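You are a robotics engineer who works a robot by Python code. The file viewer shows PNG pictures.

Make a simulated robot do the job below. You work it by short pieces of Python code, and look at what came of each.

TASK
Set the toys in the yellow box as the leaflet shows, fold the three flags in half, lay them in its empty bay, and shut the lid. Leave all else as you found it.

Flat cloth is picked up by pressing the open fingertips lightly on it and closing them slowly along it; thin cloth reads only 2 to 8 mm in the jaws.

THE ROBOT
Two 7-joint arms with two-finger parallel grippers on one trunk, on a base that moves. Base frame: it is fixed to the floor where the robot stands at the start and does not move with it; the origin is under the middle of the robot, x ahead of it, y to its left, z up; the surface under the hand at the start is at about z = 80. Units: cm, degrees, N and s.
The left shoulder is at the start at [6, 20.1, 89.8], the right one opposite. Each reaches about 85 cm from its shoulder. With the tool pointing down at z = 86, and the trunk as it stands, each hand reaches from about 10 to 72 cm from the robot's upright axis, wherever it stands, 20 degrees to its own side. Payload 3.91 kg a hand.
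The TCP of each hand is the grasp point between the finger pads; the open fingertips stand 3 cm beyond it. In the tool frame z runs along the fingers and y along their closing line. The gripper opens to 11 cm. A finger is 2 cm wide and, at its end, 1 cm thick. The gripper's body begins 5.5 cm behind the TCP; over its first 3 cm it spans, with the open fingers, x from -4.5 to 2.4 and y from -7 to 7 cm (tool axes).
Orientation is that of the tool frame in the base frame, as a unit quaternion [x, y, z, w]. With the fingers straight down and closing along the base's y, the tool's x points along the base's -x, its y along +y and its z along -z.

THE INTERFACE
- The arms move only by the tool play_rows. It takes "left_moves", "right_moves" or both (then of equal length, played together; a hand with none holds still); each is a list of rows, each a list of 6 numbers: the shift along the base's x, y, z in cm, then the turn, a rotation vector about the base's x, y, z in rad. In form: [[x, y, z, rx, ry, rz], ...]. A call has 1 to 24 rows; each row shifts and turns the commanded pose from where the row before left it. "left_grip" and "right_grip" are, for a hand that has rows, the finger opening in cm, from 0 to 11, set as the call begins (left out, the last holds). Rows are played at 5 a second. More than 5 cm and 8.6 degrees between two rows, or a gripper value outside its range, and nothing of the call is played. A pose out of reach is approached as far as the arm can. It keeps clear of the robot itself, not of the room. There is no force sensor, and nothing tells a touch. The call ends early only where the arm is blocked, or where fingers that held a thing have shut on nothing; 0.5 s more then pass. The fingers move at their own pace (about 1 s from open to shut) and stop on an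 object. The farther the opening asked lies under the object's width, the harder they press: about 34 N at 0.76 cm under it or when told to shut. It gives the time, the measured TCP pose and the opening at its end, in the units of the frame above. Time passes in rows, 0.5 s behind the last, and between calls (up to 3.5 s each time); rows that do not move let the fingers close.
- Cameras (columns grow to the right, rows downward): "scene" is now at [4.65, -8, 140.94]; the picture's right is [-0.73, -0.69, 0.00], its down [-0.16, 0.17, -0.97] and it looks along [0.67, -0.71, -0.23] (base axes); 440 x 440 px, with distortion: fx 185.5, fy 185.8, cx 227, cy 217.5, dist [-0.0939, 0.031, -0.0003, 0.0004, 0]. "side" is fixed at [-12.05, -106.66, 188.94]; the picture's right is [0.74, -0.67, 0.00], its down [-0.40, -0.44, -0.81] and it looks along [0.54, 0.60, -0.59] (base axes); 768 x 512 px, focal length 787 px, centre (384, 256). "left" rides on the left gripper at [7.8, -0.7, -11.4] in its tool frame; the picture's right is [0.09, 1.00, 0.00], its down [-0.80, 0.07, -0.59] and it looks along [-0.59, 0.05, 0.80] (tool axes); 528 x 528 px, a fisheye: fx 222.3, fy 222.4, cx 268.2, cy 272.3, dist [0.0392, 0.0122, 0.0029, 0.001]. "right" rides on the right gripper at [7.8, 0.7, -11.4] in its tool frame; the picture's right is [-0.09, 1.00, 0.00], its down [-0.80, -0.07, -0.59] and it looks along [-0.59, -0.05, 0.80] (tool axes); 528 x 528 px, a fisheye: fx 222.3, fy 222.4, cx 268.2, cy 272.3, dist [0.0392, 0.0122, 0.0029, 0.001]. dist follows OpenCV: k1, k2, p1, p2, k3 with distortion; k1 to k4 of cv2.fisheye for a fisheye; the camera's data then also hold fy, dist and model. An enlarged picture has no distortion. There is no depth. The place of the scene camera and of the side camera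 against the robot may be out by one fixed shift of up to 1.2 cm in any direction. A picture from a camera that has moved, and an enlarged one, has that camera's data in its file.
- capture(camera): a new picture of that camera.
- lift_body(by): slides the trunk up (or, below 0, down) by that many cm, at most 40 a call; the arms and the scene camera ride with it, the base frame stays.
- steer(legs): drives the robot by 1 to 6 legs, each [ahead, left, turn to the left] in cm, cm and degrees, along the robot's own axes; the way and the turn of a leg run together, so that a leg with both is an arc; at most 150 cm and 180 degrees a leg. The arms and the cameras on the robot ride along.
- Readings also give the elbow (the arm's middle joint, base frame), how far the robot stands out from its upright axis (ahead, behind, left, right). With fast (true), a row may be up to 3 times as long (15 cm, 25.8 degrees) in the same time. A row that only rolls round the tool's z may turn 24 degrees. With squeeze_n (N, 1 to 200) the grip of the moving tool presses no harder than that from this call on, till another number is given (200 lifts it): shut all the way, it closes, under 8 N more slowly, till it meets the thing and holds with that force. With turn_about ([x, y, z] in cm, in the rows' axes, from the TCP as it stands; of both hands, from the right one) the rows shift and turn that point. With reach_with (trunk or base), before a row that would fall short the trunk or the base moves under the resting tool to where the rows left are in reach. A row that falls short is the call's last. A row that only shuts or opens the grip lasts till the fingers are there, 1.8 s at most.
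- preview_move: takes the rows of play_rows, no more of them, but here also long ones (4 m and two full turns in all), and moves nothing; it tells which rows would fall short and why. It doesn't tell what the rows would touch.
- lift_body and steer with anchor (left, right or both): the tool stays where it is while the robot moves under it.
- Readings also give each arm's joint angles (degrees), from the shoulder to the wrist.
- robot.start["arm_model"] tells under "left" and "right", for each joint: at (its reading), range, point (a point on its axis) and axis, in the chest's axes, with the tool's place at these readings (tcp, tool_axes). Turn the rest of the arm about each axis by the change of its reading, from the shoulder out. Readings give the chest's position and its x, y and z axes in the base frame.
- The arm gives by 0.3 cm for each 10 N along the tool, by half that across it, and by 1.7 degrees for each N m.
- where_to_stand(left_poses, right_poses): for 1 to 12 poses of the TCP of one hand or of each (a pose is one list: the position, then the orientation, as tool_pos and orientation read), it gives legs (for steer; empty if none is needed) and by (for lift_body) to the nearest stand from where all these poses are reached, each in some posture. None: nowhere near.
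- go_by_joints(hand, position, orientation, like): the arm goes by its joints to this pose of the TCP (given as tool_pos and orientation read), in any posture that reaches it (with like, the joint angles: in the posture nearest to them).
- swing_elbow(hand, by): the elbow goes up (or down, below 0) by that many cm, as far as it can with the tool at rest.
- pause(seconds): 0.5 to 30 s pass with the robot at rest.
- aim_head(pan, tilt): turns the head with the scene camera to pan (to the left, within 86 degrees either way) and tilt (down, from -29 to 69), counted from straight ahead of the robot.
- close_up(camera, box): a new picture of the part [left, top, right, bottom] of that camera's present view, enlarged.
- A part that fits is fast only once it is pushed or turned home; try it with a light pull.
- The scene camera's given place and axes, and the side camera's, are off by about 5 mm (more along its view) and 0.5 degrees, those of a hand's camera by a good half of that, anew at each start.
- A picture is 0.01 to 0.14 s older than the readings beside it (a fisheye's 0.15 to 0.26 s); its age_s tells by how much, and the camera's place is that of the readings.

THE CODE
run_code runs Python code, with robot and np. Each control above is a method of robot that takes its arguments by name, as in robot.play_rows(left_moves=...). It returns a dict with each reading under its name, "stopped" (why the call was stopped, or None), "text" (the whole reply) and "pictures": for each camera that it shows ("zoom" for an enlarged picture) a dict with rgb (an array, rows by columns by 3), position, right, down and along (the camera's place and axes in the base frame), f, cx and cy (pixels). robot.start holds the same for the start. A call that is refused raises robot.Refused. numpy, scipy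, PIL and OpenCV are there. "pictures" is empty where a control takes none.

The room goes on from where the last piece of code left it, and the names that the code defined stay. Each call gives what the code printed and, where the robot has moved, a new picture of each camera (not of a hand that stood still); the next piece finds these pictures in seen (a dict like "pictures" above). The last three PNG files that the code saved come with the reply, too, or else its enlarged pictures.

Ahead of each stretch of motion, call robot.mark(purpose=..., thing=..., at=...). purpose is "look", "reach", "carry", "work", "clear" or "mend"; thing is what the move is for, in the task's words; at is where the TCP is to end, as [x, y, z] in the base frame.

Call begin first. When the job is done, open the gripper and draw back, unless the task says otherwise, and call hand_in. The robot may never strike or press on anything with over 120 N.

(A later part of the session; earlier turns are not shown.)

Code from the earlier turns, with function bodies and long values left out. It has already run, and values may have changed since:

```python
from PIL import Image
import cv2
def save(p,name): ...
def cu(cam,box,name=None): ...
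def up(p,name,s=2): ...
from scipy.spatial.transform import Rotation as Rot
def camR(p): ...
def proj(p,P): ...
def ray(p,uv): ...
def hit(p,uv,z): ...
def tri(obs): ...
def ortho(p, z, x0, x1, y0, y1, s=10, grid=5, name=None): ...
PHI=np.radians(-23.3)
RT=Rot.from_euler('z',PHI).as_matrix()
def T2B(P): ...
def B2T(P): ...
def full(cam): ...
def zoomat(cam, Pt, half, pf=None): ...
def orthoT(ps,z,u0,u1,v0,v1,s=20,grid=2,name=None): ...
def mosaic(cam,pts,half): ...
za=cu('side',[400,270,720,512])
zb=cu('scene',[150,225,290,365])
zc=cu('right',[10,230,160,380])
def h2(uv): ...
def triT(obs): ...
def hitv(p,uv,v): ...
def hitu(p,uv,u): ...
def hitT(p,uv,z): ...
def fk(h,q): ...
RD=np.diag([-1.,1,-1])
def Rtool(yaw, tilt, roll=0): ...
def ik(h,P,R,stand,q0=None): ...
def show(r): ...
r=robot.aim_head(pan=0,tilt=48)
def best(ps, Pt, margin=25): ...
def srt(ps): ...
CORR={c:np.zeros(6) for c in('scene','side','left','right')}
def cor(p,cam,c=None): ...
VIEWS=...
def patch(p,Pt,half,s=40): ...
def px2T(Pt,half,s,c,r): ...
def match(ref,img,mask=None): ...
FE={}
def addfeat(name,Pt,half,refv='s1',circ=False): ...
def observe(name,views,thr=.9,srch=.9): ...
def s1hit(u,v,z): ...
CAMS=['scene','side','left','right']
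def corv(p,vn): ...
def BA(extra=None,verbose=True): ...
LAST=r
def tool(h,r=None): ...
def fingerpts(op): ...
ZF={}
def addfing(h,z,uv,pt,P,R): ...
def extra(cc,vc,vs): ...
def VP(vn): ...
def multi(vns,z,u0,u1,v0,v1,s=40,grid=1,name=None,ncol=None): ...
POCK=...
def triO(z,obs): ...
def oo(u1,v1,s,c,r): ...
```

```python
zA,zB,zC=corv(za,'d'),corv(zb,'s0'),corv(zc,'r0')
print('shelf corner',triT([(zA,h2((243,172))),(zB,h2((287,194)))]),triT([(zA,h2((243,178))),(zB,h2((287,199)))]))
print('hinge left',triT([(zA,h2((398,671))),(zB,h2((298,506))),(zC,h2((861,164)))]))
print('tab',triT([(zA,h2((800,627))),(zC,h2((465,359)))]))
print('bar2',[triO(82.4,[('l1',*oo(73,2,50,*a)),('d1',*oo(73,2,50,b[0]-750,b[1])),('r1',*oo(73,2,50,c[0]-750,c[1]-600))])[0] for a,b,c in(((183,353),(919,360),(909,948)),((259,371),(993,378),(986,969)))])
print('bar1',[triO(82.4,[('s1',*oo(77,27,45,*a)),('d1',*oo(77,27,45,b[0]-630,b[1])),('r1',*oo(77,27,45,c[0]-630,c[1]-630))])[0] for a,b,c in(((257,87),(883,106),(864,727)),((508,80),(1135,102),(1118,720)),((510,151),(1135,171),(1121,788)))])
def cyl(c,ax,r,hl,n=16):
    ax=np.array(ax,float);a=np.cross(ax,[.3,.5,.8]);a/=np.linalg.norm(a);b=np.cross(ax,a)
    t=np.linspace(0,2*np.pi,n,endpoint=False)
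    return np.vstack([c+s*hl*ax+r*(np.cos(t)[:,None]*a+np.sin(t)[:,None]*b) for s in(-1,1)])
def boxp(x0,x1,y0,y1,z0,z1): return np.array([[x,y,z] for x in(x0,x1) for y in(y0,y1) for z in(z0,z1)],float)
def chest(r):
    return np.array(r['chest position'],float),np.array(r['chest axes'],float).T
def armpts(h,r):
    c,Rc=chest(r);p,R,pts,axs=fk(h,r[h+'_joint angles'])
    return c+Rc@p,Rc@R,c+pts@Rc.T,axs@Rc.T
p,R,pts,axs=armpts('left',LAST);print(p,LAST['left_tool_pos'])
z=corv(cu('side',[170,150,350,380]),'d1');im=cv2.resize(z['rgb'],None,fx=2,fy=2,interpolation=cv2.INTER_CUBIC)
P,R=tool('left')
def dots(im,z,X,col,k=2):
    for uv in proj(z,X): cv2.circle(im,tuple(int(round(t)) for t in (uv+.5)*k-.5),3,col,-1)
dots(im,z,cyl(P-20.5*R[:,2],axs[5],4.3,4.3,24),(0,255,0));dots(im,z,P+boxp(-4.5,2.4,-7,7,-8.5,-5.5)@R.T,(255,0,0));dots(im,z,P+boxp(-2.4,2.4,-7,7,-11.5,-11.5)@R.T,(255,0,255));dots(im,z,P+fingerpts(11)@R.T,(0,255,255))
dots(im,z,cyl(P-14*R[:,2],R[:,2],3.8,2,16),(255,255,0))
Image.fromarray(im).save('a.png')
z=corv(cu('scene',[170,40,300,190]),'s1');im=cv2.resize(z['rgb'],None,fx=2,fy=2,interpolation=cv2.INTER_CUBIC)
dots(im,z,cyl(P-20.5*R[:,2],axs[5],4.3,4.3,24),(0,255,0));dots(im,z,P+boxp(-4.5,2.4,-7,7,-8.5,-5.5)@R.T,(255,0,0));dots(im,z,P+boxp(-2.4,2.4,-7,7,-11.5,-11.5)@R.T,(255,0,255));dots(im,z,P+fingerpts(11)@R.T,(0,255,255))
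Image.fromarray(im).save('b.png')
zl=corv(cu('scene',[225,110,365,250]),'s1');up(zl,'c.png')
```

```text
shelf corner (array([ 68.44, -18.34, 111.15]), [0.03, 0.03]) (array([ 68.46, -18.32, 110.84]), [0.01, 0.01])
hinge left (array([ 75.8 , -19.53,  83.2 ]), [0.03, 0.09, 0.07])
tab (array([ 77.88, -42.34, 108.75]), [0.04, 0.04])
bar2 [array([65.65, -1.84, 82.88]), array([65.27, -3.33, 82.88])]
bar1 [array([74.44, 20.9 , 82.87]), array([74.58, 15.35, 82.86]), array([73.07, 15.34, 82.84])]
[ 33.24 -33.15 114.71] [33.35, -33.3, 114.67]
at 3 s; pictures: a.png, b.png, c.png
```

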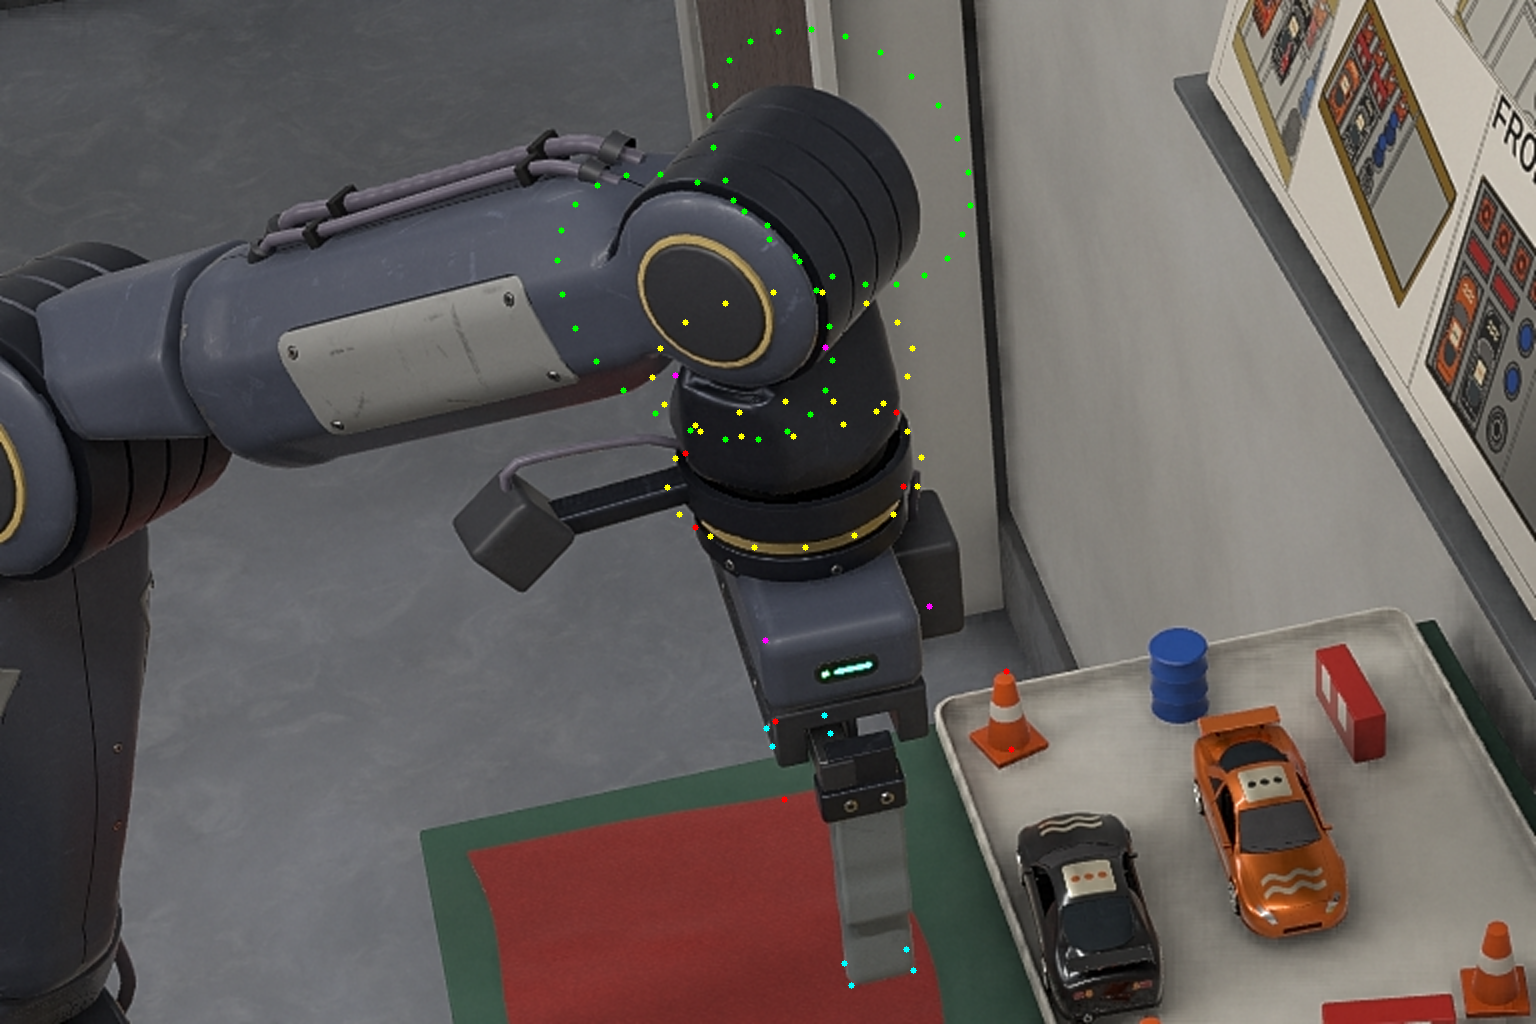

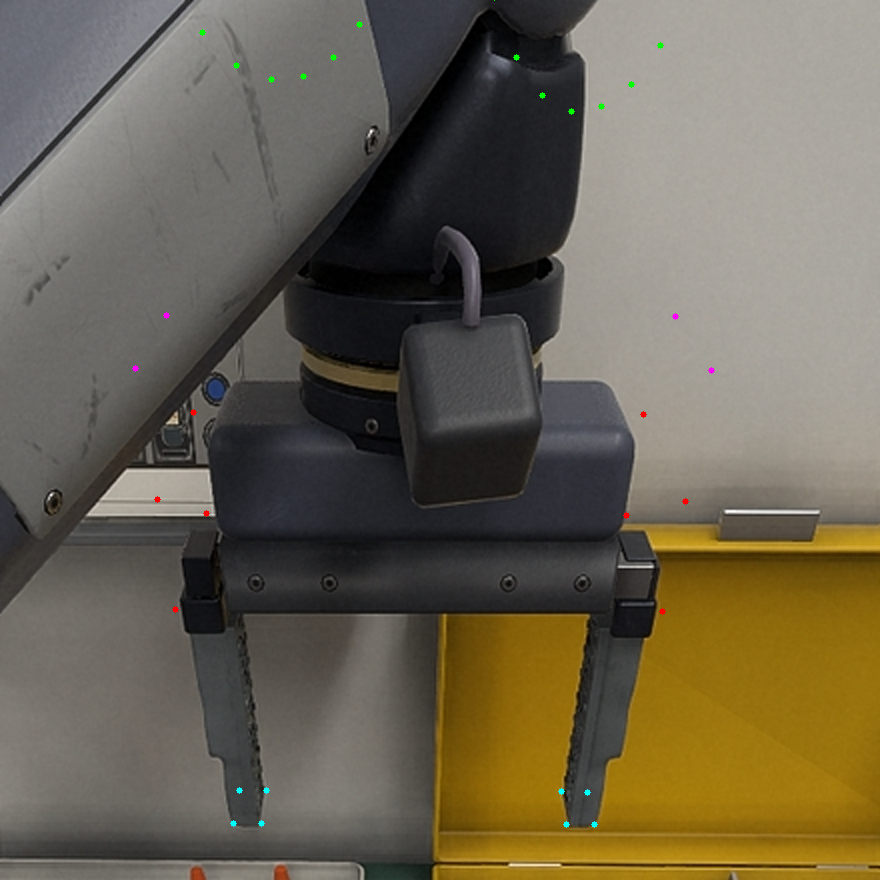

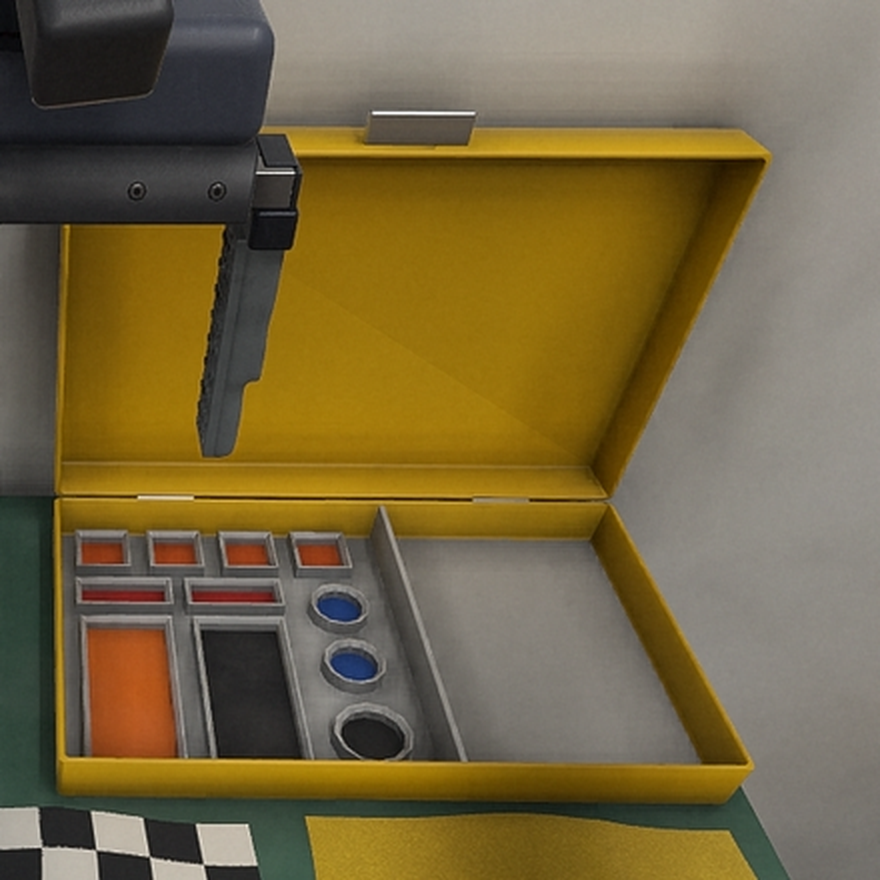

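```python
from scipy.spatial.transform import Slerp
def W(u,v,z,yaw,tilt,roll=0): return np.array([u,v,z,yaw,tilt,roll],float)   # fingertip centre in table frame
def w2pose(w):
    R=RT@Rtool(*w[3:6]); return T2B(w[:3])-3*R[:,2],R
CUR={}
def curW(h,r=None):
    P,R=tool(h,r);Rt=RT.T@R@RD
    y,ro,t=Rot.from_matrix(Rt).as_euler('ZXY',degrees=True)
    if h in CUR: y+=360*round((CUR[h][3]-y)/360)
    return np.r_[B2T(P+3*R[:,2]),y,-t,ro]
def densepath(ws,rad=4.):
    ws=[np.array(w,float) for w in ws]
    def L(a,b): return max(np.linalg.norm(a[:3]-b[:3]),1e-6)
    pts=[ws[0]]
    def line(a,b):
        for t in np.linspace(0,1,40)[1:]: pts.append(a+(b-a)*t)
    for i in range(1,len(ws)-1):
        r_=rad[i-1] if hasattr(rad,'__len__') else rad
        a,b,c=ws[i-1:i+2]
        f1=min(r_/L(a,b),.5 if i>1 else 1);f2=min(r_/L(b,c),.5 if i<len(ws)-2 else 1)
        p=b+(a-b)*f1;q=b+(c-b)*f2
        line(pts[-1],p)
        for t in np.linspace(0,1,30)[1:]: pts.append((1-t)**2*p+2*t*(1-t)*b+t*t*q)
    line(pts[-1],ws[-1])
    return np.array(pts)
def sample(D,vmax=4.,v0=1.2,v1=.8,acc=1.0,n=None):
    ps=[w2pose(w) for w in D]
    ds=np.array([max(np.linalg.norm(b[0]-a[0]),np.degrees(Rot.from_matrix(b[1]@a[1].T).magnitude())*4.5/7.8) for a,b in zip(ps[:-1],ps[1:])])+1e-9
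    s=np.r_[0,np.cumsum(ds)];S=s[-1]
    g=np.linspace(0,S,400);v=np.minimum(vmax,np.minimum(np.sqrt(v0**2+2*acc*g),np.sqrt(v1**2+2*acc*(S-g))))
    t=np.r_[0,np.cumsum(np.diff(g)/(.5*(v[1:]+v[:-1])))]
    n=n or max(1,int(np.ceil(t[-1])))
    sk=np.interp(np.linspace(0,t[-1],n+1),t,g)
    return np.stack([np.interp(sk,s,D[:,j]) for j in range(6)],1)
def rowsof(Ws):
    ps=[w2pose(w) for w in Ws]
    return [np.r_[b[0]-a[0],Rot.from_matrix(b[1]@a[1].T).as_rotvec()].round(5).tolist() for a,b in zip(ps[:-1],ps[1:])]
# obstacles: name -> (centre, half sizes, yaw)
OB={'shelf':((75.5,8,111.0),(7.1,26.4,.2),-.4),'leaflet':((76,8,128),(6.5,24,17),-.4),'table':((55,-17.6,77.7),(25,42.7,2),-.4),
'lidL':((78.2,-19.7,95),(2.4,.2,12),-.48),'lidR':((77.9,-60.1,95),(2.4,.2,12),-.48),'lidtop':((78.7,-39.9,106.8),(2,20.4,.2),-.48),'lidpanel':((80,-39.9,95),(.5,20.4,12),-.48),'lidtab':((77.9,-39.6,107.8),(.3,3,1),-.48),
'wallL':((63.6,-19.62,81.35),(12.1,.2,1.65),-.48),'wallR':((63.3,-59.9,81.35),(12.1,.2,1.65),-.48),'wallF':((51.5,-39.7,81.35),(.2,20.3,1.65),-.48),'wallB':((75.35,-39.9,81.35),(.2,20.3,1.65),-.48),'div':((63.4,-42.75,81.35),(12,.17,1.55),-.48),'rims':((63.4,-31,80.4),(11.3,10.2,.65),-.48),
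'trayF':((54.7,6,80.4),(.2,19.3,.75),-.4),'trayB':((78.7,6,80.4),(.2,19.3,.75),-.4),'trayL':((66.7,25.2,80.4),(12,.2,.75),-.4),'trayR':((66.7,-13.1,80.4),(12,.2,.75),-.4),'tray':((66.7,6,79.9),(12,19.3,.3),-.4),
'cA':((73.8,-1.1,82.15),(.8,.8,2),0),'cB':((74.05,-7.6,82.15),(.8,.8,2),0),'cC':((58,-1.9,82.15),(.8,.8,2),0),'cD':((58,22.14,82.15),(.8,.8,2),0),
'bar2':((68.15,-3.2,81.5),(2.75,.75,1.37),-12.9),'bar1':((73.78,18.12,81.5),(.75,2.77,1.37),1),'drumR':((65.44,-10.24,82),(1.3,1.3,1.85),0),'drumL':((66.5,22.25,82),(1.3,1.3,1.85),0),'tyre':((58,-9.7,82),(1.75,1.75,1.8),0),
'carO':((67.2,11,81.95),(6.2,2.5,1.8),-94),'carB':((58.3,8.6,81.8),(6.2,2.5,1.65),84)}
def gridbox(x0,x1,y0,y1,z0,z1,d=.5):
    g=np.stack(np.meshgrid(*[np.linspace(a,b,max(2,int(abs(b-a)/d)+1)) for a,b in((x0,x1),(y0,y1),(z0,z1))],indexing='ij'),-1)
    m=np.ones(g.shape[:3],bool);m[1:-1,1:-1,1:-1]=False
    return g[m]
def handpts(op):
    L=[gridbox(-2.3,2.3,-5.9,5.9,-9.6,-5.5,1),gridbox(-4.6,-2.3,-2.2,2.2,-11.5,-7,1),gridbox(6.3,10,-2.2,2.2,-14.5,-10.3,1)]
    for s in(-1,1): L+=[gridbox(-1,1,s*op/2,s*(op/2+1),.5,3),gridbox(-1,1,s*op/2,s*(op/2+1.45),-5.5,.5)]
    L+=[cyl(np.array([0,0,z]),[0,0,1],3.7,1) for z in(-11,-14,-17)]
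    return np.vstack(L)
def sdf(X,ob):
    c,hs,y=ob;q=np.abs((X-np.array(c))@Rot.from_euler('z',y,degrees=True).as_matrix())-np.array(hs)
    return np.linalg.norm(np.maximum(q,0),axis=-1)+np.minimum(q.max(-1),0)
def standnow():
    c,Rc=chest(LAST);cT=B2T(c);return (cT[0],cT[1],np.degrees(np.arctan2(Rc[1,0],Rc[0,0])-PHI),c[2])
def check(h,Ws,op,ign=(),held=None,lim=1.5):
    hp=handpts(op);st=standnow();q=np.array(LAST[h+'_joint angles'],float);out={};emax=0
    Rs=Rot.from_euler('z',st[2],degrees=True).as_matrix()
    for i,w in enumerate(Ws):
        R=Rtool(*w[3:6]);P=w[:3]-3*R[:,2]
        q,e=ik(h,P,R,st,q);emax=max(emax,e)
        _,_,pts,axs=fk(h,q);pts=pts@Rs.T+[st[0],st[1],st[3]]
        X=P+hp@R.T
        for n,ob in OB.items():
            if n in ign: continue
            d=min(sdf(X,ob).min(),sdf(pts[5][None],ob)[0]-4.6,sdf(np.linspace(pts[3],pts[5],12)[:-1],ob).min()-5.5)
            if d<lim and(n not in out or d<out[n][0]): out[n]=(round(float(d),2),i)
            if held is not None:
                d=sdf(w[:3]+held@Rot.from_euler('z',w[3],degrees=True).as_matrix().T,ob).min()
                if d<lim and('H'+n not in out or d<out['H'+n][0]): out['H'+n]=(round(float(d),2),i)
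    print('rows',len(Ws)-1,'ik err',round(emax,2),'q',q.round(0),out)
def plan(h,ws,rad=4.,start=None,**k):
    return sample(densepath([curW(h) if start is None else start]+list(ws),rad),**k)
def play(h,Ws,grip=None,sq=None,**kw):
    global LAST
    rows=rowsof(Ws)
    for i in range(0,len(rows),24):
        a={h+'_moves':rows[i:i+24]}
        if grip is not None: a[h+'_grip']=grip
        if sq is not None: a['squeeze_n']=sq
        LAST=robot.play_rows(**a,**kw)
        if LAST['stopped']: print('STOPPED',LAST['stopped'],LAST['text']);break
    CUR[h]=Ws[-1];c=curW(h)
    print(h,'at',c,'err',(c-Ws[-1]),'open',LAST[h+'_opening'],'q',LAST[h+'_joint angles'],'elbow',B2T(LAST[h+'_elbow']),'t',LAST['clock'])
    return not LAST['stopped']
def grip(h,op,sq=None,n=1):
    global LAST
    a={h+'_moves':[[0]*6]*n,h+'_grip':op}
    if sq is not None: a['squeeze_n']=sq
    LAST=robot.play_rows(**a);print(h,'opening',LAST[h+'_opening'],LAST['stopped'],'at',curW(h))
def mark(purpose,thing,w): robot.mark(purpose=purpose,thing=thing,at=w2pose(w)[0].round(1).tolist())
print(curW('left'),curW('right'),standnow())
gC=W(58.0,-1.92,82.1,20.5,30)
pre=gC+[0,0,4.5,0,0,0]
Wp=plan('left',[W(55,-4,93,18,28),pre],rad=8)
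check('left',Wp,3.2)
print(robot.preview_move(left_moves=rowsof(Wp))['text'])
W2=plan('left',[gC+[0,0,5,0,0,0],W(66,-30,87.5,-25,30),W(72.53,-38.5,86,-30.5,30),W(72.53,-38.5,82,-30.5,30)],start=gC)
check('left',W2,1.6,ign=('cC',))
```

```text
[ 43.79 -17.38 111.67   0.12  -0.16   0.2 ] [ 42.92 -55.01 108.66   0.12  -0.02   0.11] (np.float64(6.194735308501193), np.float64(-16.88688705645918), np.float64(0.17062542667139355), np.float64(89.79))
rows 11 ik err 0.01 q [-50.  26. -35. 104. -35.  41.  60.] {}
every row is in reach
rows 14 ik err 0.0 q [-37.  77.   1.  28. -23.  58.  11.] {'tray': (1.4, 0), 'wallB': (0.98, 14), 'rims': (0.45, 14)}
at 3 s; pictures: scene, side
```

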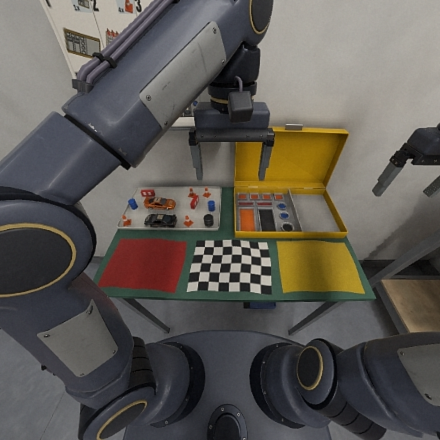

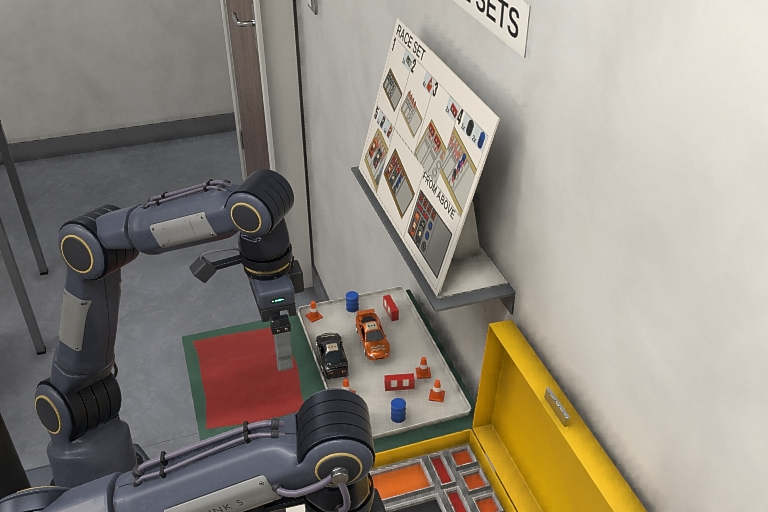

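```python
print(robot.preview_move(left_moves=rowsof(np.array([curW('left'),pre,gC,gC+[0,0,5,0,0,0],W(72.53,-38.5,86,-30.5,30),W(72.53,-38.5,82,-30.5,30)])))['text'])
mark('reach','cone',gC)
play('left',Wp,grip=3.2)
def look(h,Pt,half=44,name=None):
    pf=full(h);z=zoomat(h,Pt,half,pf)
    return cor(z,h),z
def overlay(z,PT,name=None,k=1.5,gamma=.85,cols=None):
    im=cv2.resize(z['rgb'],None,fx=k,fy=k,interpolation=cv2.INTER_CUBIC);im=np.clip((im/255.)**gamma*255,0,255).astype(np.uint8)
    for j,L in enumerate(PT):
        uv=((proj(z,T2B(np.array(L,float)))+.5)*k-.5)
        col=(0,255,0) if cols is None else cols[j]
        if len(L)==1: cv2.circle(im,tuple(int(round(t)) for t in uv[0]),2,col,-1)
        else: cv2.polylines(im,[(uv*16).round().astype(np.int32)],True,col,1,cv2.LINE_AA,4)
    if name: Image.fromarray(im).save(name)
    return im
def rect(u,v,z,a,b,yaw):
    return np.array([u,v,z])+np.array([[a,b,0],[a,-b,0],[-a,-b,0],[-a,b,0]])@Rot.from_euler('z',yaw,degrees=True).as_matrix().T
def circ(u,v,z,r): 
    t=np.linspace(0,2*np.pi,32,endpoint=False);return np.c_[u+r*np.cos(t),v+r*np.sin(t),np.full(32,z)]
def conew(u,v,z0,yaw): return [rect(u,v,z0+.3,1.4,1.4,yaw),circ(u,v,z0+4,.43)]
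z,_=look('left',[58,-1.9,82.5],50)
overlay(z,conew(58,-1.92,80.15,50.5),'a.png',2);
```

```text
every row is in reach
left at [57.95 -1.83 86.69 20.58 30.02  0.02] err [-0.05  0.09  0.09  0.08  0.02  0.02] open 3.22 q [-43.0, 23.5, -25.4, 104.3, -41.3, 43.4, 64.3] elbow [ 21.85   5.38 122.1 ] t 6.7
at 7 s; pictures: scene, left, side, a.png
```

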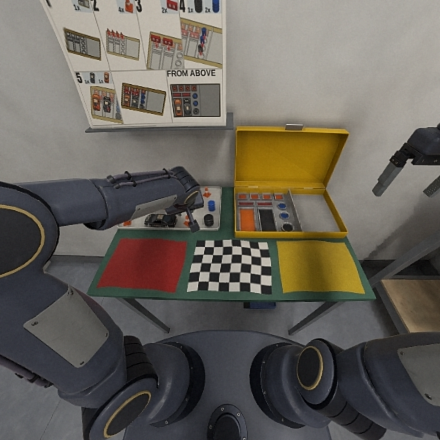

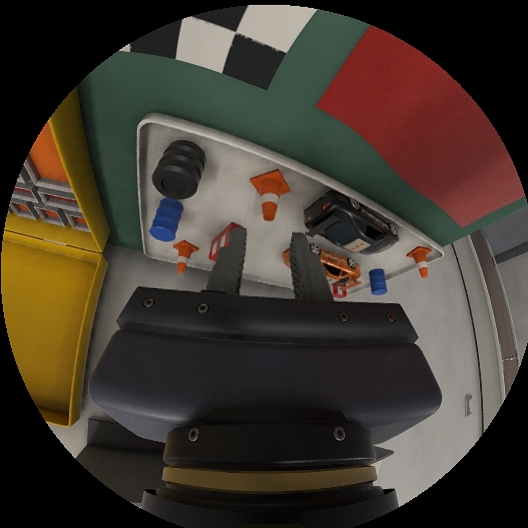

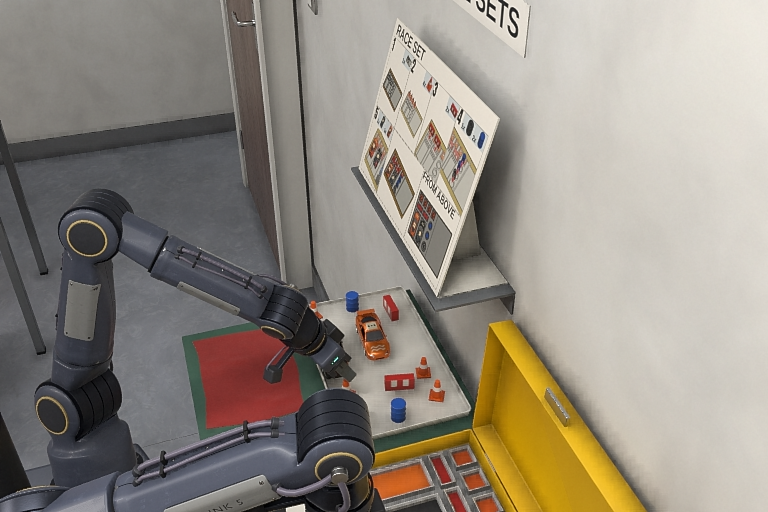

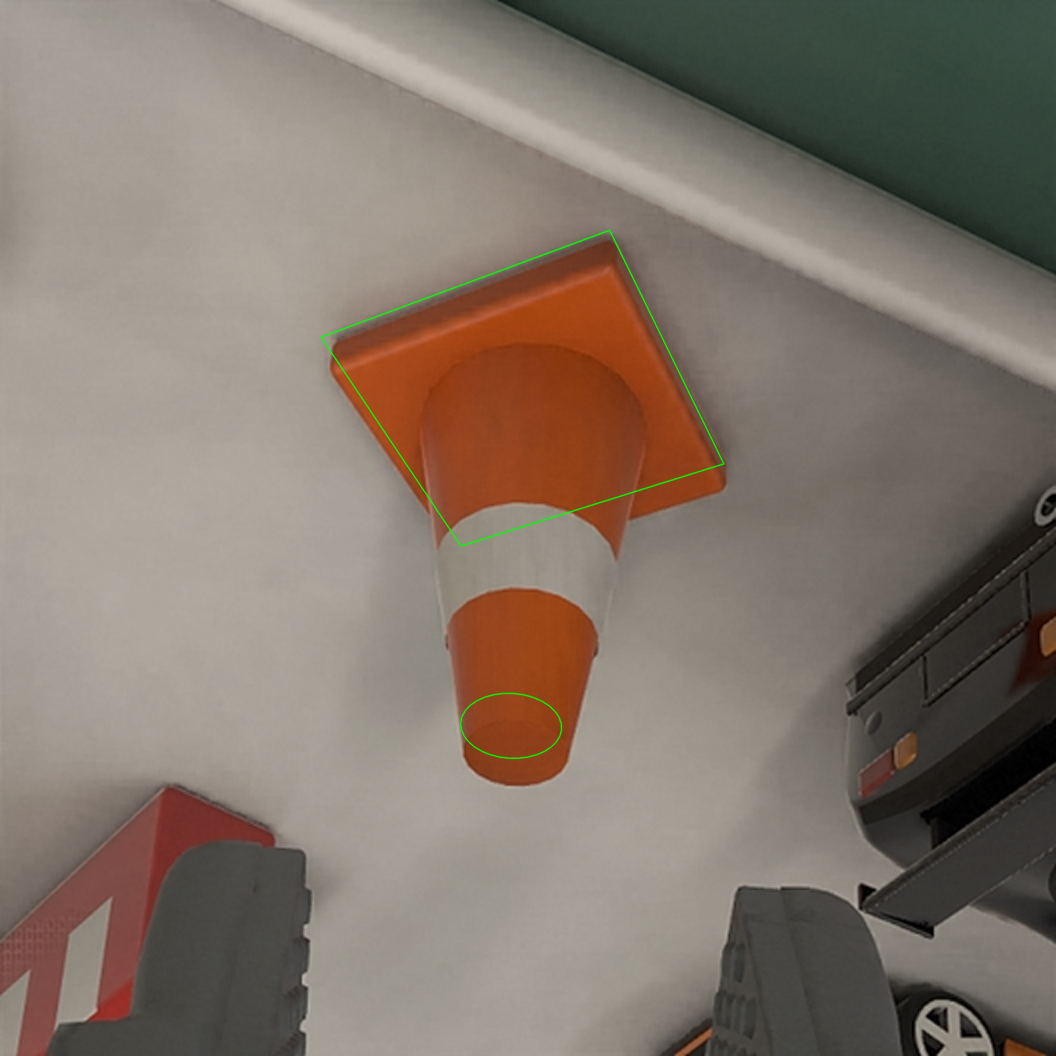

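```python
def addview(vn,cam,names=None,half=44,thr=.9,srch=.6):
    pf=full(cam);ps=[pf];ok=[]
    for n in (names or FE):
        uv=proj(cor(pf,cam),T2B(FE[n]['P']))
        if cam in('left','right') and (np.hypot(*(uv-[268,272]))>245 or uv[1]>295): continue
        ok.append(n)
        if any(np.all(np.abs(proj(p,T2B(FE[n]['P']))-np.array(p['rgb'].shape[1::-1])/2)<170) for p in ps[1:]): continue
        ps.append(zoomat(cam,FE[n]['P'],half,pf))
    VIEWS[vn]=(cam,ps)
    for n in ok:
        if FE[n].get('refv'): observe(n,[vn],thr,srch)
    print(vn,{n:round(FE[n]['obs'][vn][2],2) for n in FE if vn in FE[n]['obs']})
def manual(name,z,obs):
    F=FE.setdefault(name,dict(P=triO(z,obs)[0],obs={},refv=None))
    for vn,u,v in obs:
        p=VIEWS[vn][1][0];F['obs'][vn]=(p,proj(corv(p,vn),T2B([u,v,z])),1)
manual('tA',80.25,[('l1',*oo(80,4,50,180,139)),('d1',*oo(80,4,50,821-750,234)),('s0',*oo(80,4,50,236,583-500))])
manual('tB',80.25,[('l1',*oo(80,4,50,532,126)),('d1',*oo(80,4,50,1156-750,221)),('s0',*oo(80,4,50,583,570-500)),('r1',*oo(80,4,50,1093-750,605-500))])
manual('tC',80.25,[('l1',*oo(63,2,50,120,147)),('s1',*oo(63,2,50,135,521-450)),('r0',*oo(63,2,50,838-750,619-450))])
manual('tD',80.25,[('l1',*oo(64,28,50,109,199)),('d1',*oo(64,28,50,662-600,252)),('s0',*oo(64,28,50,189,626-500)),('l0',*oo(64,28,50,843-600,663-500))])
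manual('tyre',80.25,[('l1',*oo(63,2,50,551,161)),('d',*oo(63,2,50,1180-750,207)),('s1',*oo(63,2,50,559,543-450)),('r0',*oo(63,2,50,1275-750,629-450))])
for n in ['po1','po2','pb1','pc0','pc1','pc2','pc3']: FE.pop(n)
addview('l2','left')
FE['tC']['obs']['l2']=(_,h2((517,752)),1)
BA(extra)
for n in FE:
    if n[0]!='k': print(n,FE[n]['P'],list(FE[n]['obs']))
```

```text
l2 {'k34': 1.0}
scene [-0.06  0.08  1.47] [-0.2  -0.32 -0.17] sd [0.07 0.08 0.06] [0.08 0.07 0.07]
side [ 0.54  0.47 -0.02] [0.33 0.01 0.19] sd [0.23 0.22 0.14] [0.09 0.1  0.09]
left [-0.    0.02 -0.28] [-0.05  0.11 -0.08] sd [0.03 0.03 0.04] [0.08 0.06 0.06]
right [-0.19  0.14  0.59] [-0.08 -0.01  0.18] sd [0.03 0.03 0.05] [0.09 0.07 0.06]
s0 22 0.02 [-0.06  0.1  -0.01] [-0.16 -0.06  0.04]
s1 50 0.012 [ 0.06 -0.1   0.01] [ 0.16  0.05 -0.04]
l0 44 0.006 [ 0.02  0.02 -0.02] [-0.01  0.02 -0.01]
l1 51 0.008 [ 0.01  0.01 -0.03] [0.   0.01 0.  ]
r0 47 0.009 [ 0.03 -0.02 -0.02] [0.01 0.01 0.02]
r1 44 0.007 [-0.03 -0.02 -0.02] [ 0.01 -0.01 -0.01]
d 30 0.005 [0. 0. 0.] [ 0. -0. -0.]
d1 4 0.006 [ 0. -0. -0.] [0. 0. 0.]
l2 2 0.037 [-0.03 -0.03 -0.01] [ 0.02 -0.01 -0.  ]
pt sd [0.05 0.04 0.07] checker z 79.8566088691259 0.013058864975399511
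f1 [50.72 22.25 79.9 ] ['s1', 'l0', 'l1', 'r0', 'r1', 'd']
f2 [50.05 -2.41 79.88] ['s0', 's1', 'l0', 'l1', 'r0', 'r1', 'd']
f3 [32.3 23.2 80.2] ['s1']
f4 [32.06 -1.58 80.02] ['s1', 'l0', 'l1', 'r0', 'd', 'd1']
f5 [ 50.24 -33.63  79.99] ['s0', 's1', 'l0', 'l1', 'r0', 'r1']
f6 [ 49.33 -57.57  79.89] ['s1', 'l1', 'r0', 'r1']
f7 [ 32.28 -32.89  79.92] ['s1', 'l0', 'l1', 'r0', 'r1']
f8 [ 31.54 -56.72  79.86] ['s1', 'l1', 'r0', 'r1']
f9 [ 49.67 -30.23  79.89] ['s0', 's1', 'l0', 'l1', 'r0', 'r1']
f10 [32.52 -5.1  79.9 ] ['s1', 'l0', 'l1', 'r0', 'r1', 'd']
roofO [67.51 11.7  83.71] ['s0', 's1', 'l0']
roofB [58.29  8.25 83.56] ['s0', 's1']
drumR [ 65.54 -10.22  83.86] ['s0', 's1', 'l1', 'r0']
drumL [66.56 22.23 83.86] ['s1', 'l1']
tA [73.89 -1.1  84.17] ['l1', 'd1', 's0']
tB [74.13 -7.57 84.18] ['l1', 'd1', 's0', 'r1']
tC [58.06 -1.9  84.27] ['l1', 's1', 'r0', 'l2']
tD [58.06 22.13 84.22] ['l1', 'd1', 's0', 'l0']
tyre [58.07 -9.69 83.78] ['l1', 'd', 's1', 'r0']
at 7 s; pictures: 359_zoom.png
```

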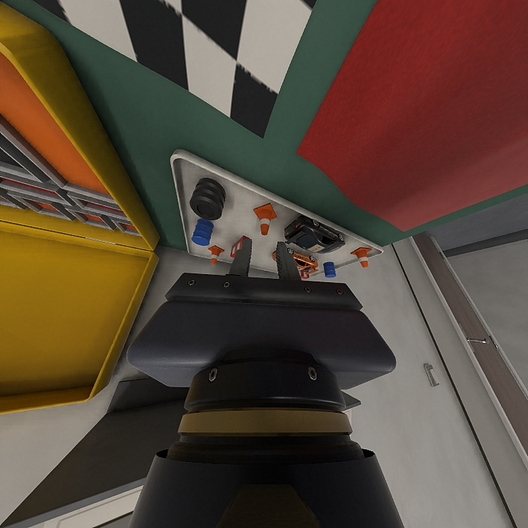

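```python
Zl2=_
P,R=tool('left')
print(proj(corv(Zl2,'l2'),P+np.array([[1,-1.61,3],[1,1.61,3]])@R.T)*2+.5, proj(corv(Zl2,'l2'),T2B(FE['tC']['P']))*2+.5)
pf=full('left');ZZ={};ims=[]
for n in ['tB','tyre','drumR','tD','f2','drumL']:
    zz=zoomat('left',FE[n]['P'],30,pf);ZZ[n]=zz
    ims.append(overlay(corv(zz,'l2'),[[FE[n]['P']]],k=1))
    print(n,proj(corv(zz,'l2'),T2B(FE[n]['P'])))
Image.fromarray(np.vstack([np.hstack(ims[:3]),np.hstack(ims[3:])])).save('a.png')
```

```text
[[316.51 857.68]
 [730.89 892.17]] [512.65 747.54]
tB [285.86 259.96]
tyre [304.95 299.86]
drumR [297.1  286.04]
tD [221.74 262.3 ]
f2 [238.73 321.54]
drumL [235.35 249.96]
at 7 s; pictures: a.png
```

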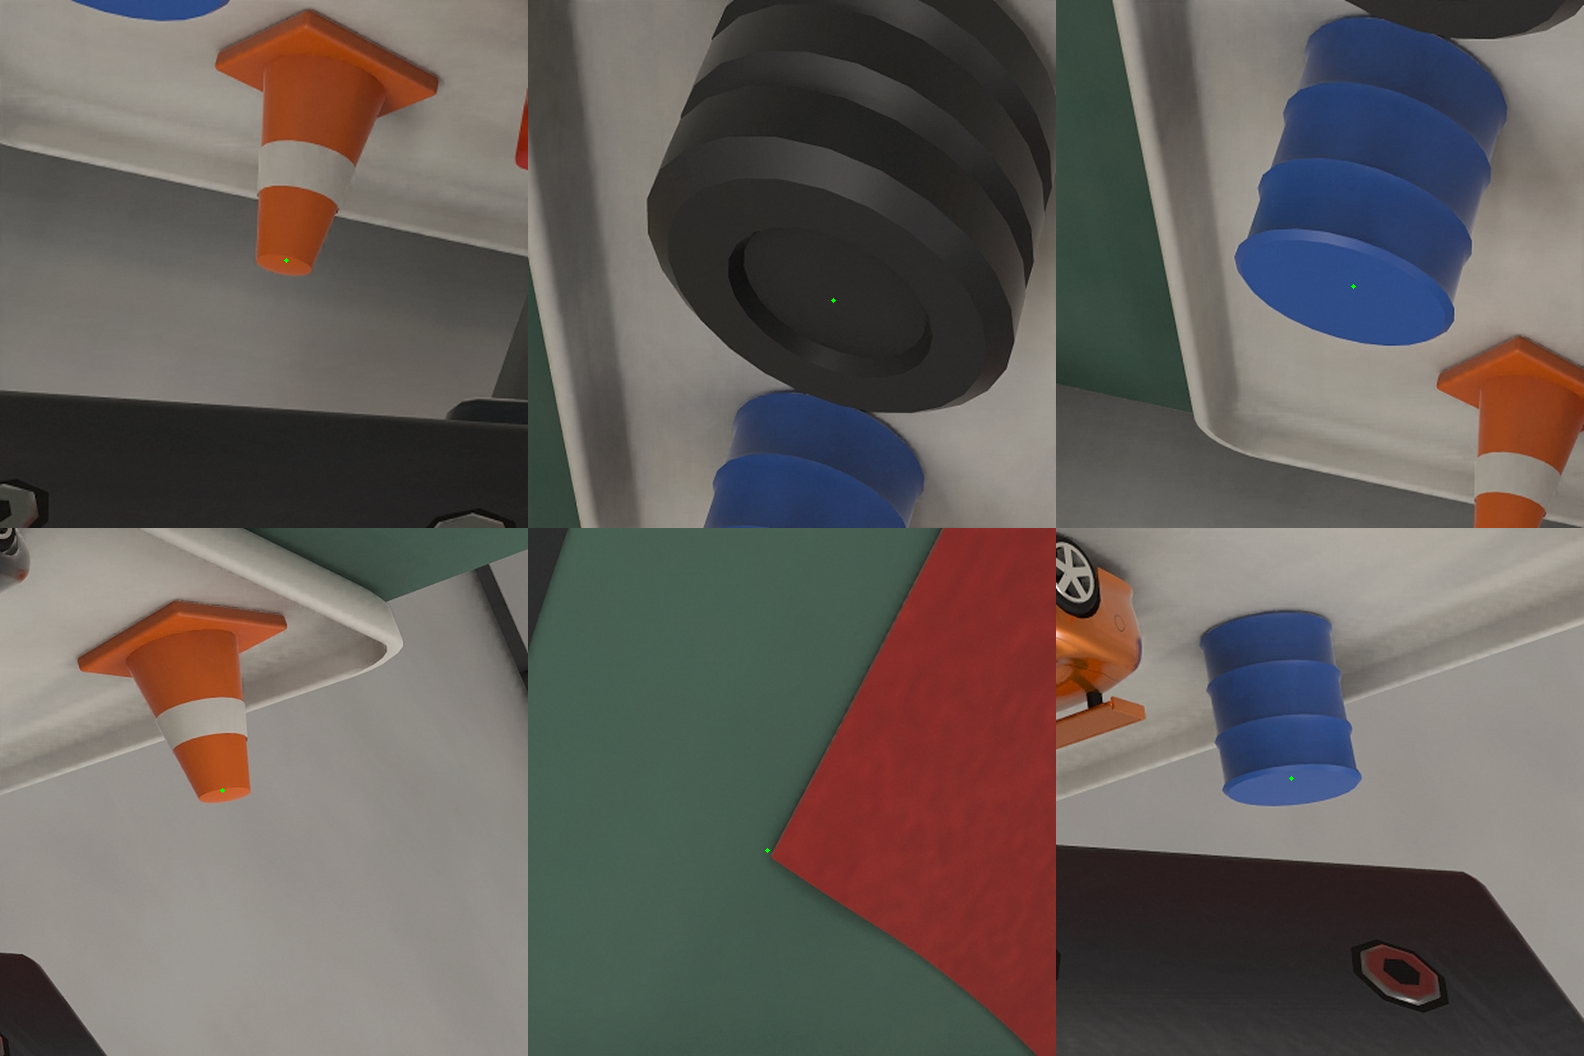

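```python
for n,uv in dict(tB=(284,265),tyre=(829-528,302),drumR=(1346-1056,292),tD=(224,794-528),f2=(771-528,857-528),drumL=(1292-1056,785-528)).items(): FE[n]['obs']['l2']=(ZZ[n],np.array(uv,float),1)
FING=[]
for h,s,a,b in(('left',-1,(524,215),(546,422)),('left',1,(295,195),(235,385)),('right',-1,(482,164),(548,366)),('right',1,(330,177),(302,389))):
    P,R=tool(h,r)
    for uv,x in((a,1),(b,-1)): addfing(h,ZF[h,s],(np.array(uv)+.5)/1.5-.5,[x,s*5.565,3],P,R)
P,R=tool('left')
addfing('left',Zl2,h2((305,850)),[1,-1.675,3],P,R);addfing('left',Zl2,h2((738,887)),[1,1.675,3],P,R)
BA(extra)
print(extra(np.array([CORR[k] for k in CAMS]),None,None).reshape(-1,3)*.04)
for n in FE:
    if n[0]!='k': print(n,FE[n]['P'])
multi(['s1','l1','r0','d'],81.15,64,77,-37,-18,40,1,'a.png',2);
overlay(corv(Zl2,'l2'),conew(*FE['tC']['P'][:2],FE['tC']['P'][2]-4,50.5),'b.png',2);
```

```text
scene [-0.04  0.04  1.35] [-0.18 -0.3  -0.18] sd [0.07 0.08 0.06] [0.08 0.07 0.06]
side [ 0.49  0.4  -0.01] [ 0.33 -0.01  0.2 ] sd [0.23 0.22 0.14] [0.09 0.09 0.09]
left [-0.01  0.06 -0.42] [-0.01  0.13 -0.09] sd [0.02 0.03 0.04] [0.08 0.06 0.06]
right [-0.19  0.17  0.43] [-0.06 -0.    0.18] sd [0.03 0.03 0.05] [0.09 0.06 0.06]
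s0 22 0.019 [-0.06  0.09  0.  ] [-0.14 -0.05  0.03]
s1 50 0.013 [ 0.06 -0.09  0.  ] [ 0.14  0.05 -0.03]
l0 44 0.007 [ 0.02  0.01 -0.03] [-0.01  0.01 -0.  ]
l1 51 0.007 [ 0.01  0.01 -0.03] [ 0.   -0.    0.01]
r0 47 0.009 [ 0.03 -0.02 -0.01] [0.02 0.02 0.02]
r1 44 0.007 [-0.02 -0.02 -0.02] [ 0.   -0.01 -0.01]
d 30 0.006 [0. 0. 0.] [-0. -0.  0.]
d1 4 0.005 [ 0. -0. -0.] [ 0.  0. -0.]
l2 8 0.026 [-0.02 -0.02  0.02] [ 0.01  0.   -0.02]
pt sd [0.05 0.04 0.06] checker z 80.04219470932841 0.01282513244555725
[[-0.02  0.01 -0.01]
 [-0.05 -0.02 -0.01]
 [ 0.01 -0.01  0.  ]
 [ 0.04  0.01  0.03]
 [-0.01 -0.   -0.  ]
 [-0.    0.04 -0.02]
 [ 0.01 -0.02  0.  ]
 [ 0.04  0.02  0.03]
 [-0.01  0.02 -0.01]
 [ 0.01  0.01  0.02]]
f1 [50.61 22.17 80.09]
f2 [49.95 -2.45 80.07]
f3 [32.3 23.2 80.2]
f4 [31.98 -1.63 80.21]
f5 [ 50.14 -33.64  80.18]
f6 [ 49.23 -57.55  80.08]
f7 [ 32.2 -32.9  80.1]
f8 [ 31.46 -56.71  80.05]
f9 [ 49.57 -30.24  80.08]
f10 [32.43 -5.14 80.09]
roofO [67.39 11.64 83.89]
roofB [58.17  8.19 83.75]
drumR [ 65.36 -10.28  84.11]
drumL [66.37 22.08 84.13]
tA [73.74 -1.15 84.36]
tB [73.99 -7.61 84.36]
tC [57.98 -1.92 84.38]
tD [57.93 22.05 84.4 ]
tyre [57.95 -9.73 83.96]
at 7 s; pictures: a.png, b.png
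```

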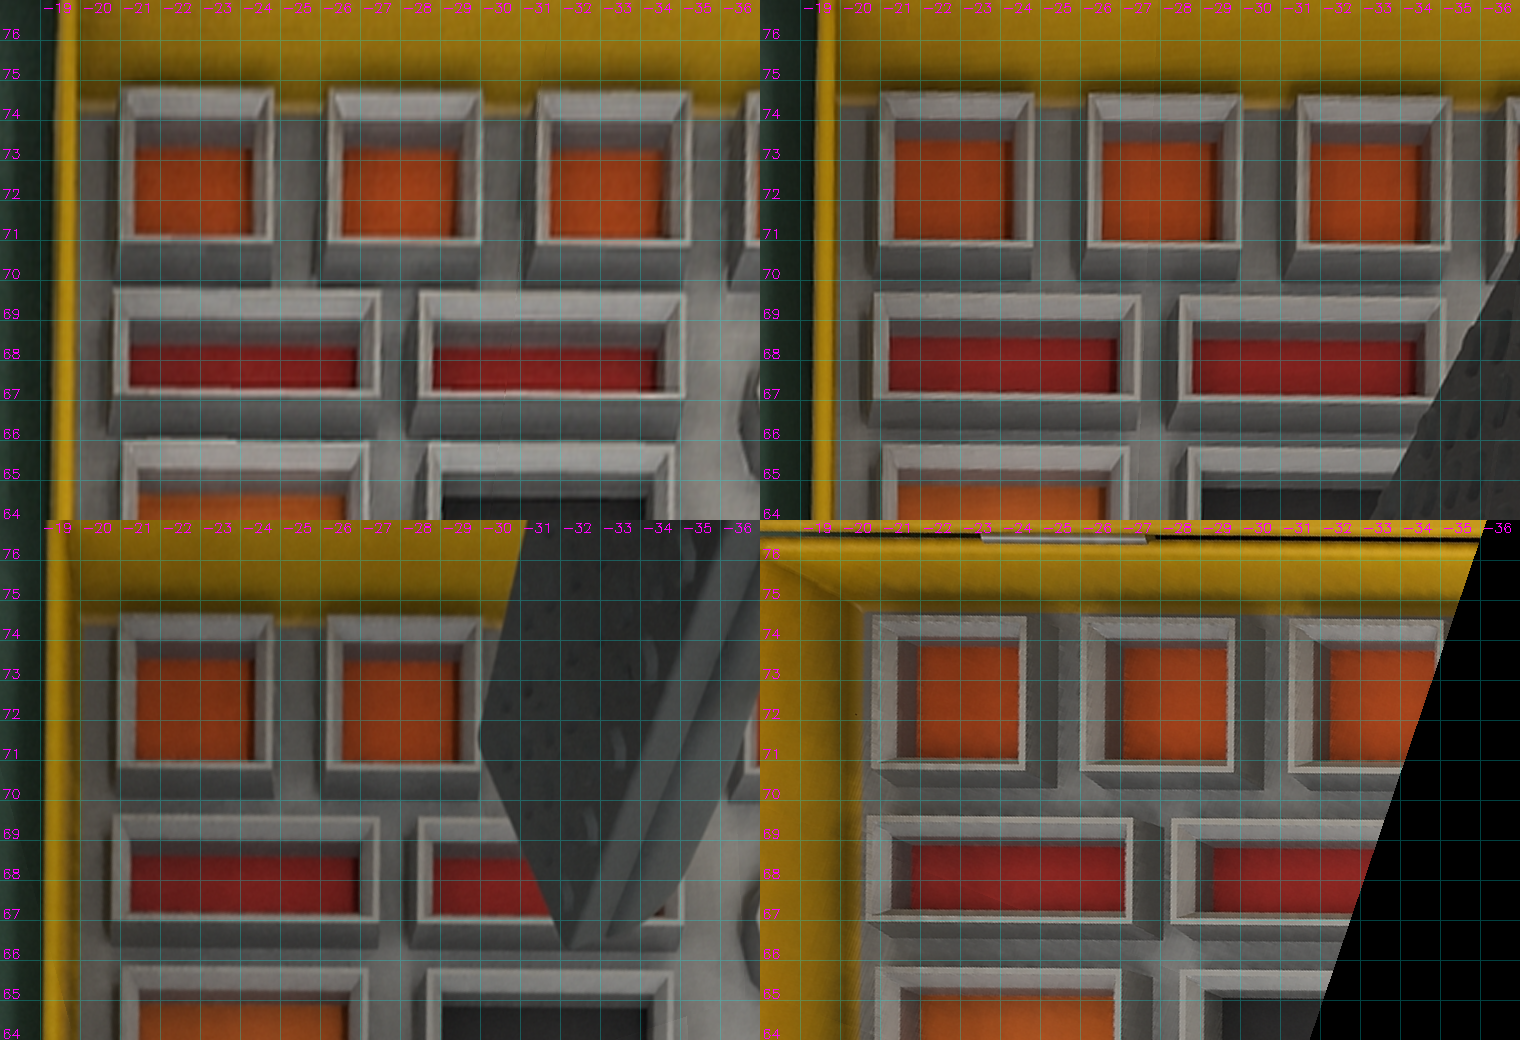

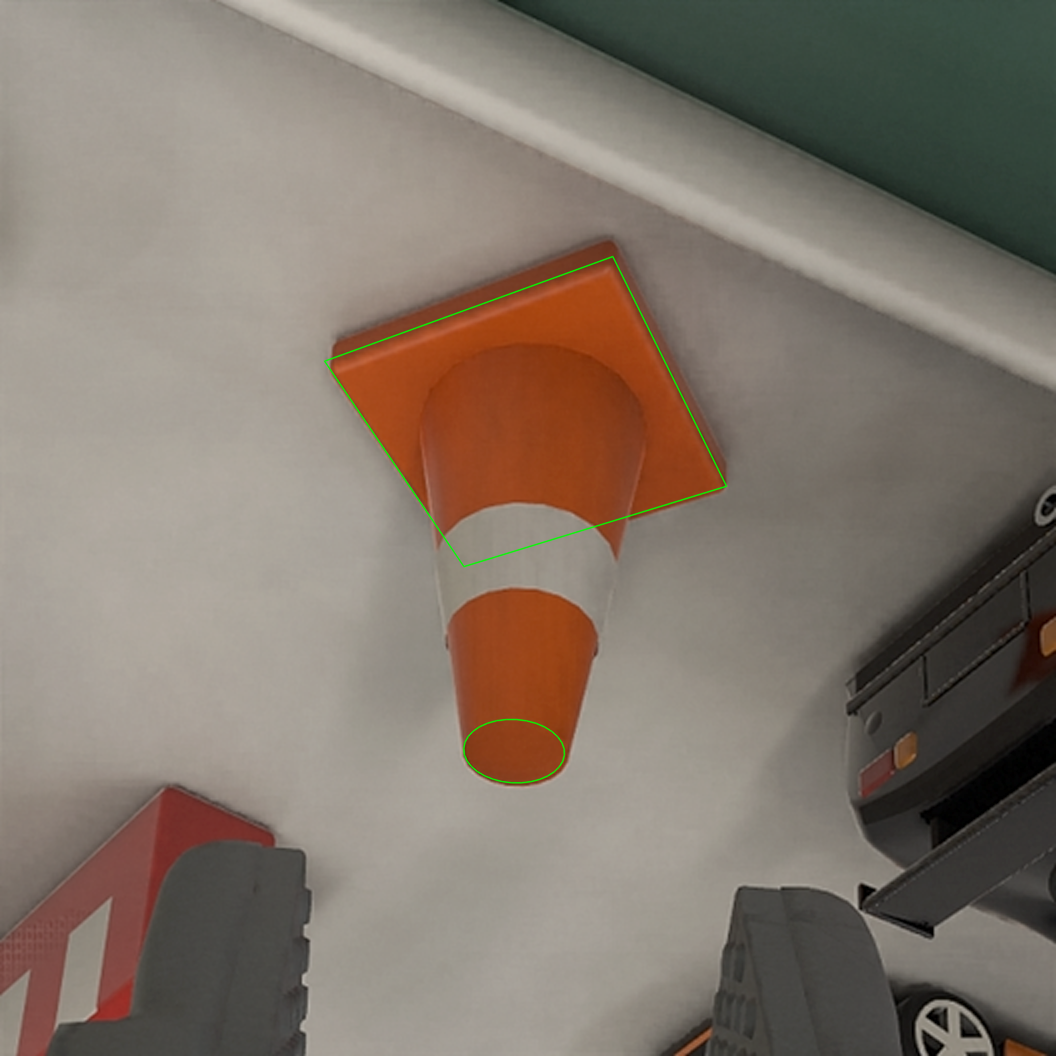

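```python
for n in OB: c,hs,y=OB[n];OB[n]=((c[0]-.04,c[1]-.02,c[2]+.24),hs,y)
POCK={k:(u-.04,v-.02) for k,(u,v) in POCK.items()}
ZT=80.4;ZP=80.28;ZR=81.3
gC=W(57.98,-1.92,82.3,20.5,30)
play('left',plan('left',[gC],vmax=2))
grip('left',0,sq=10)
z,zr=look('left',[58,-1.9,82.5],50)
overlay(z,conew(57.98,-1.92,80.4,50.5),'a.png',2);
```

```text
left at [57.93 -1.89 82.26 20.58 30.02  0.02] err [-0.05  0.03 -0.04  0.08  0.02  0.02] open 3.22 q [-42.3, 28.1, -27.3, 108.1, -44.3, 35.4, 69.5] elbow [ 23.72   3.57 121.51] t 7.7
left opening 1.46 None at [57.9  -1.9  82.33 20.49 30.15  0.16]
at 10 s; pictures: scene, left, side, a.png
```

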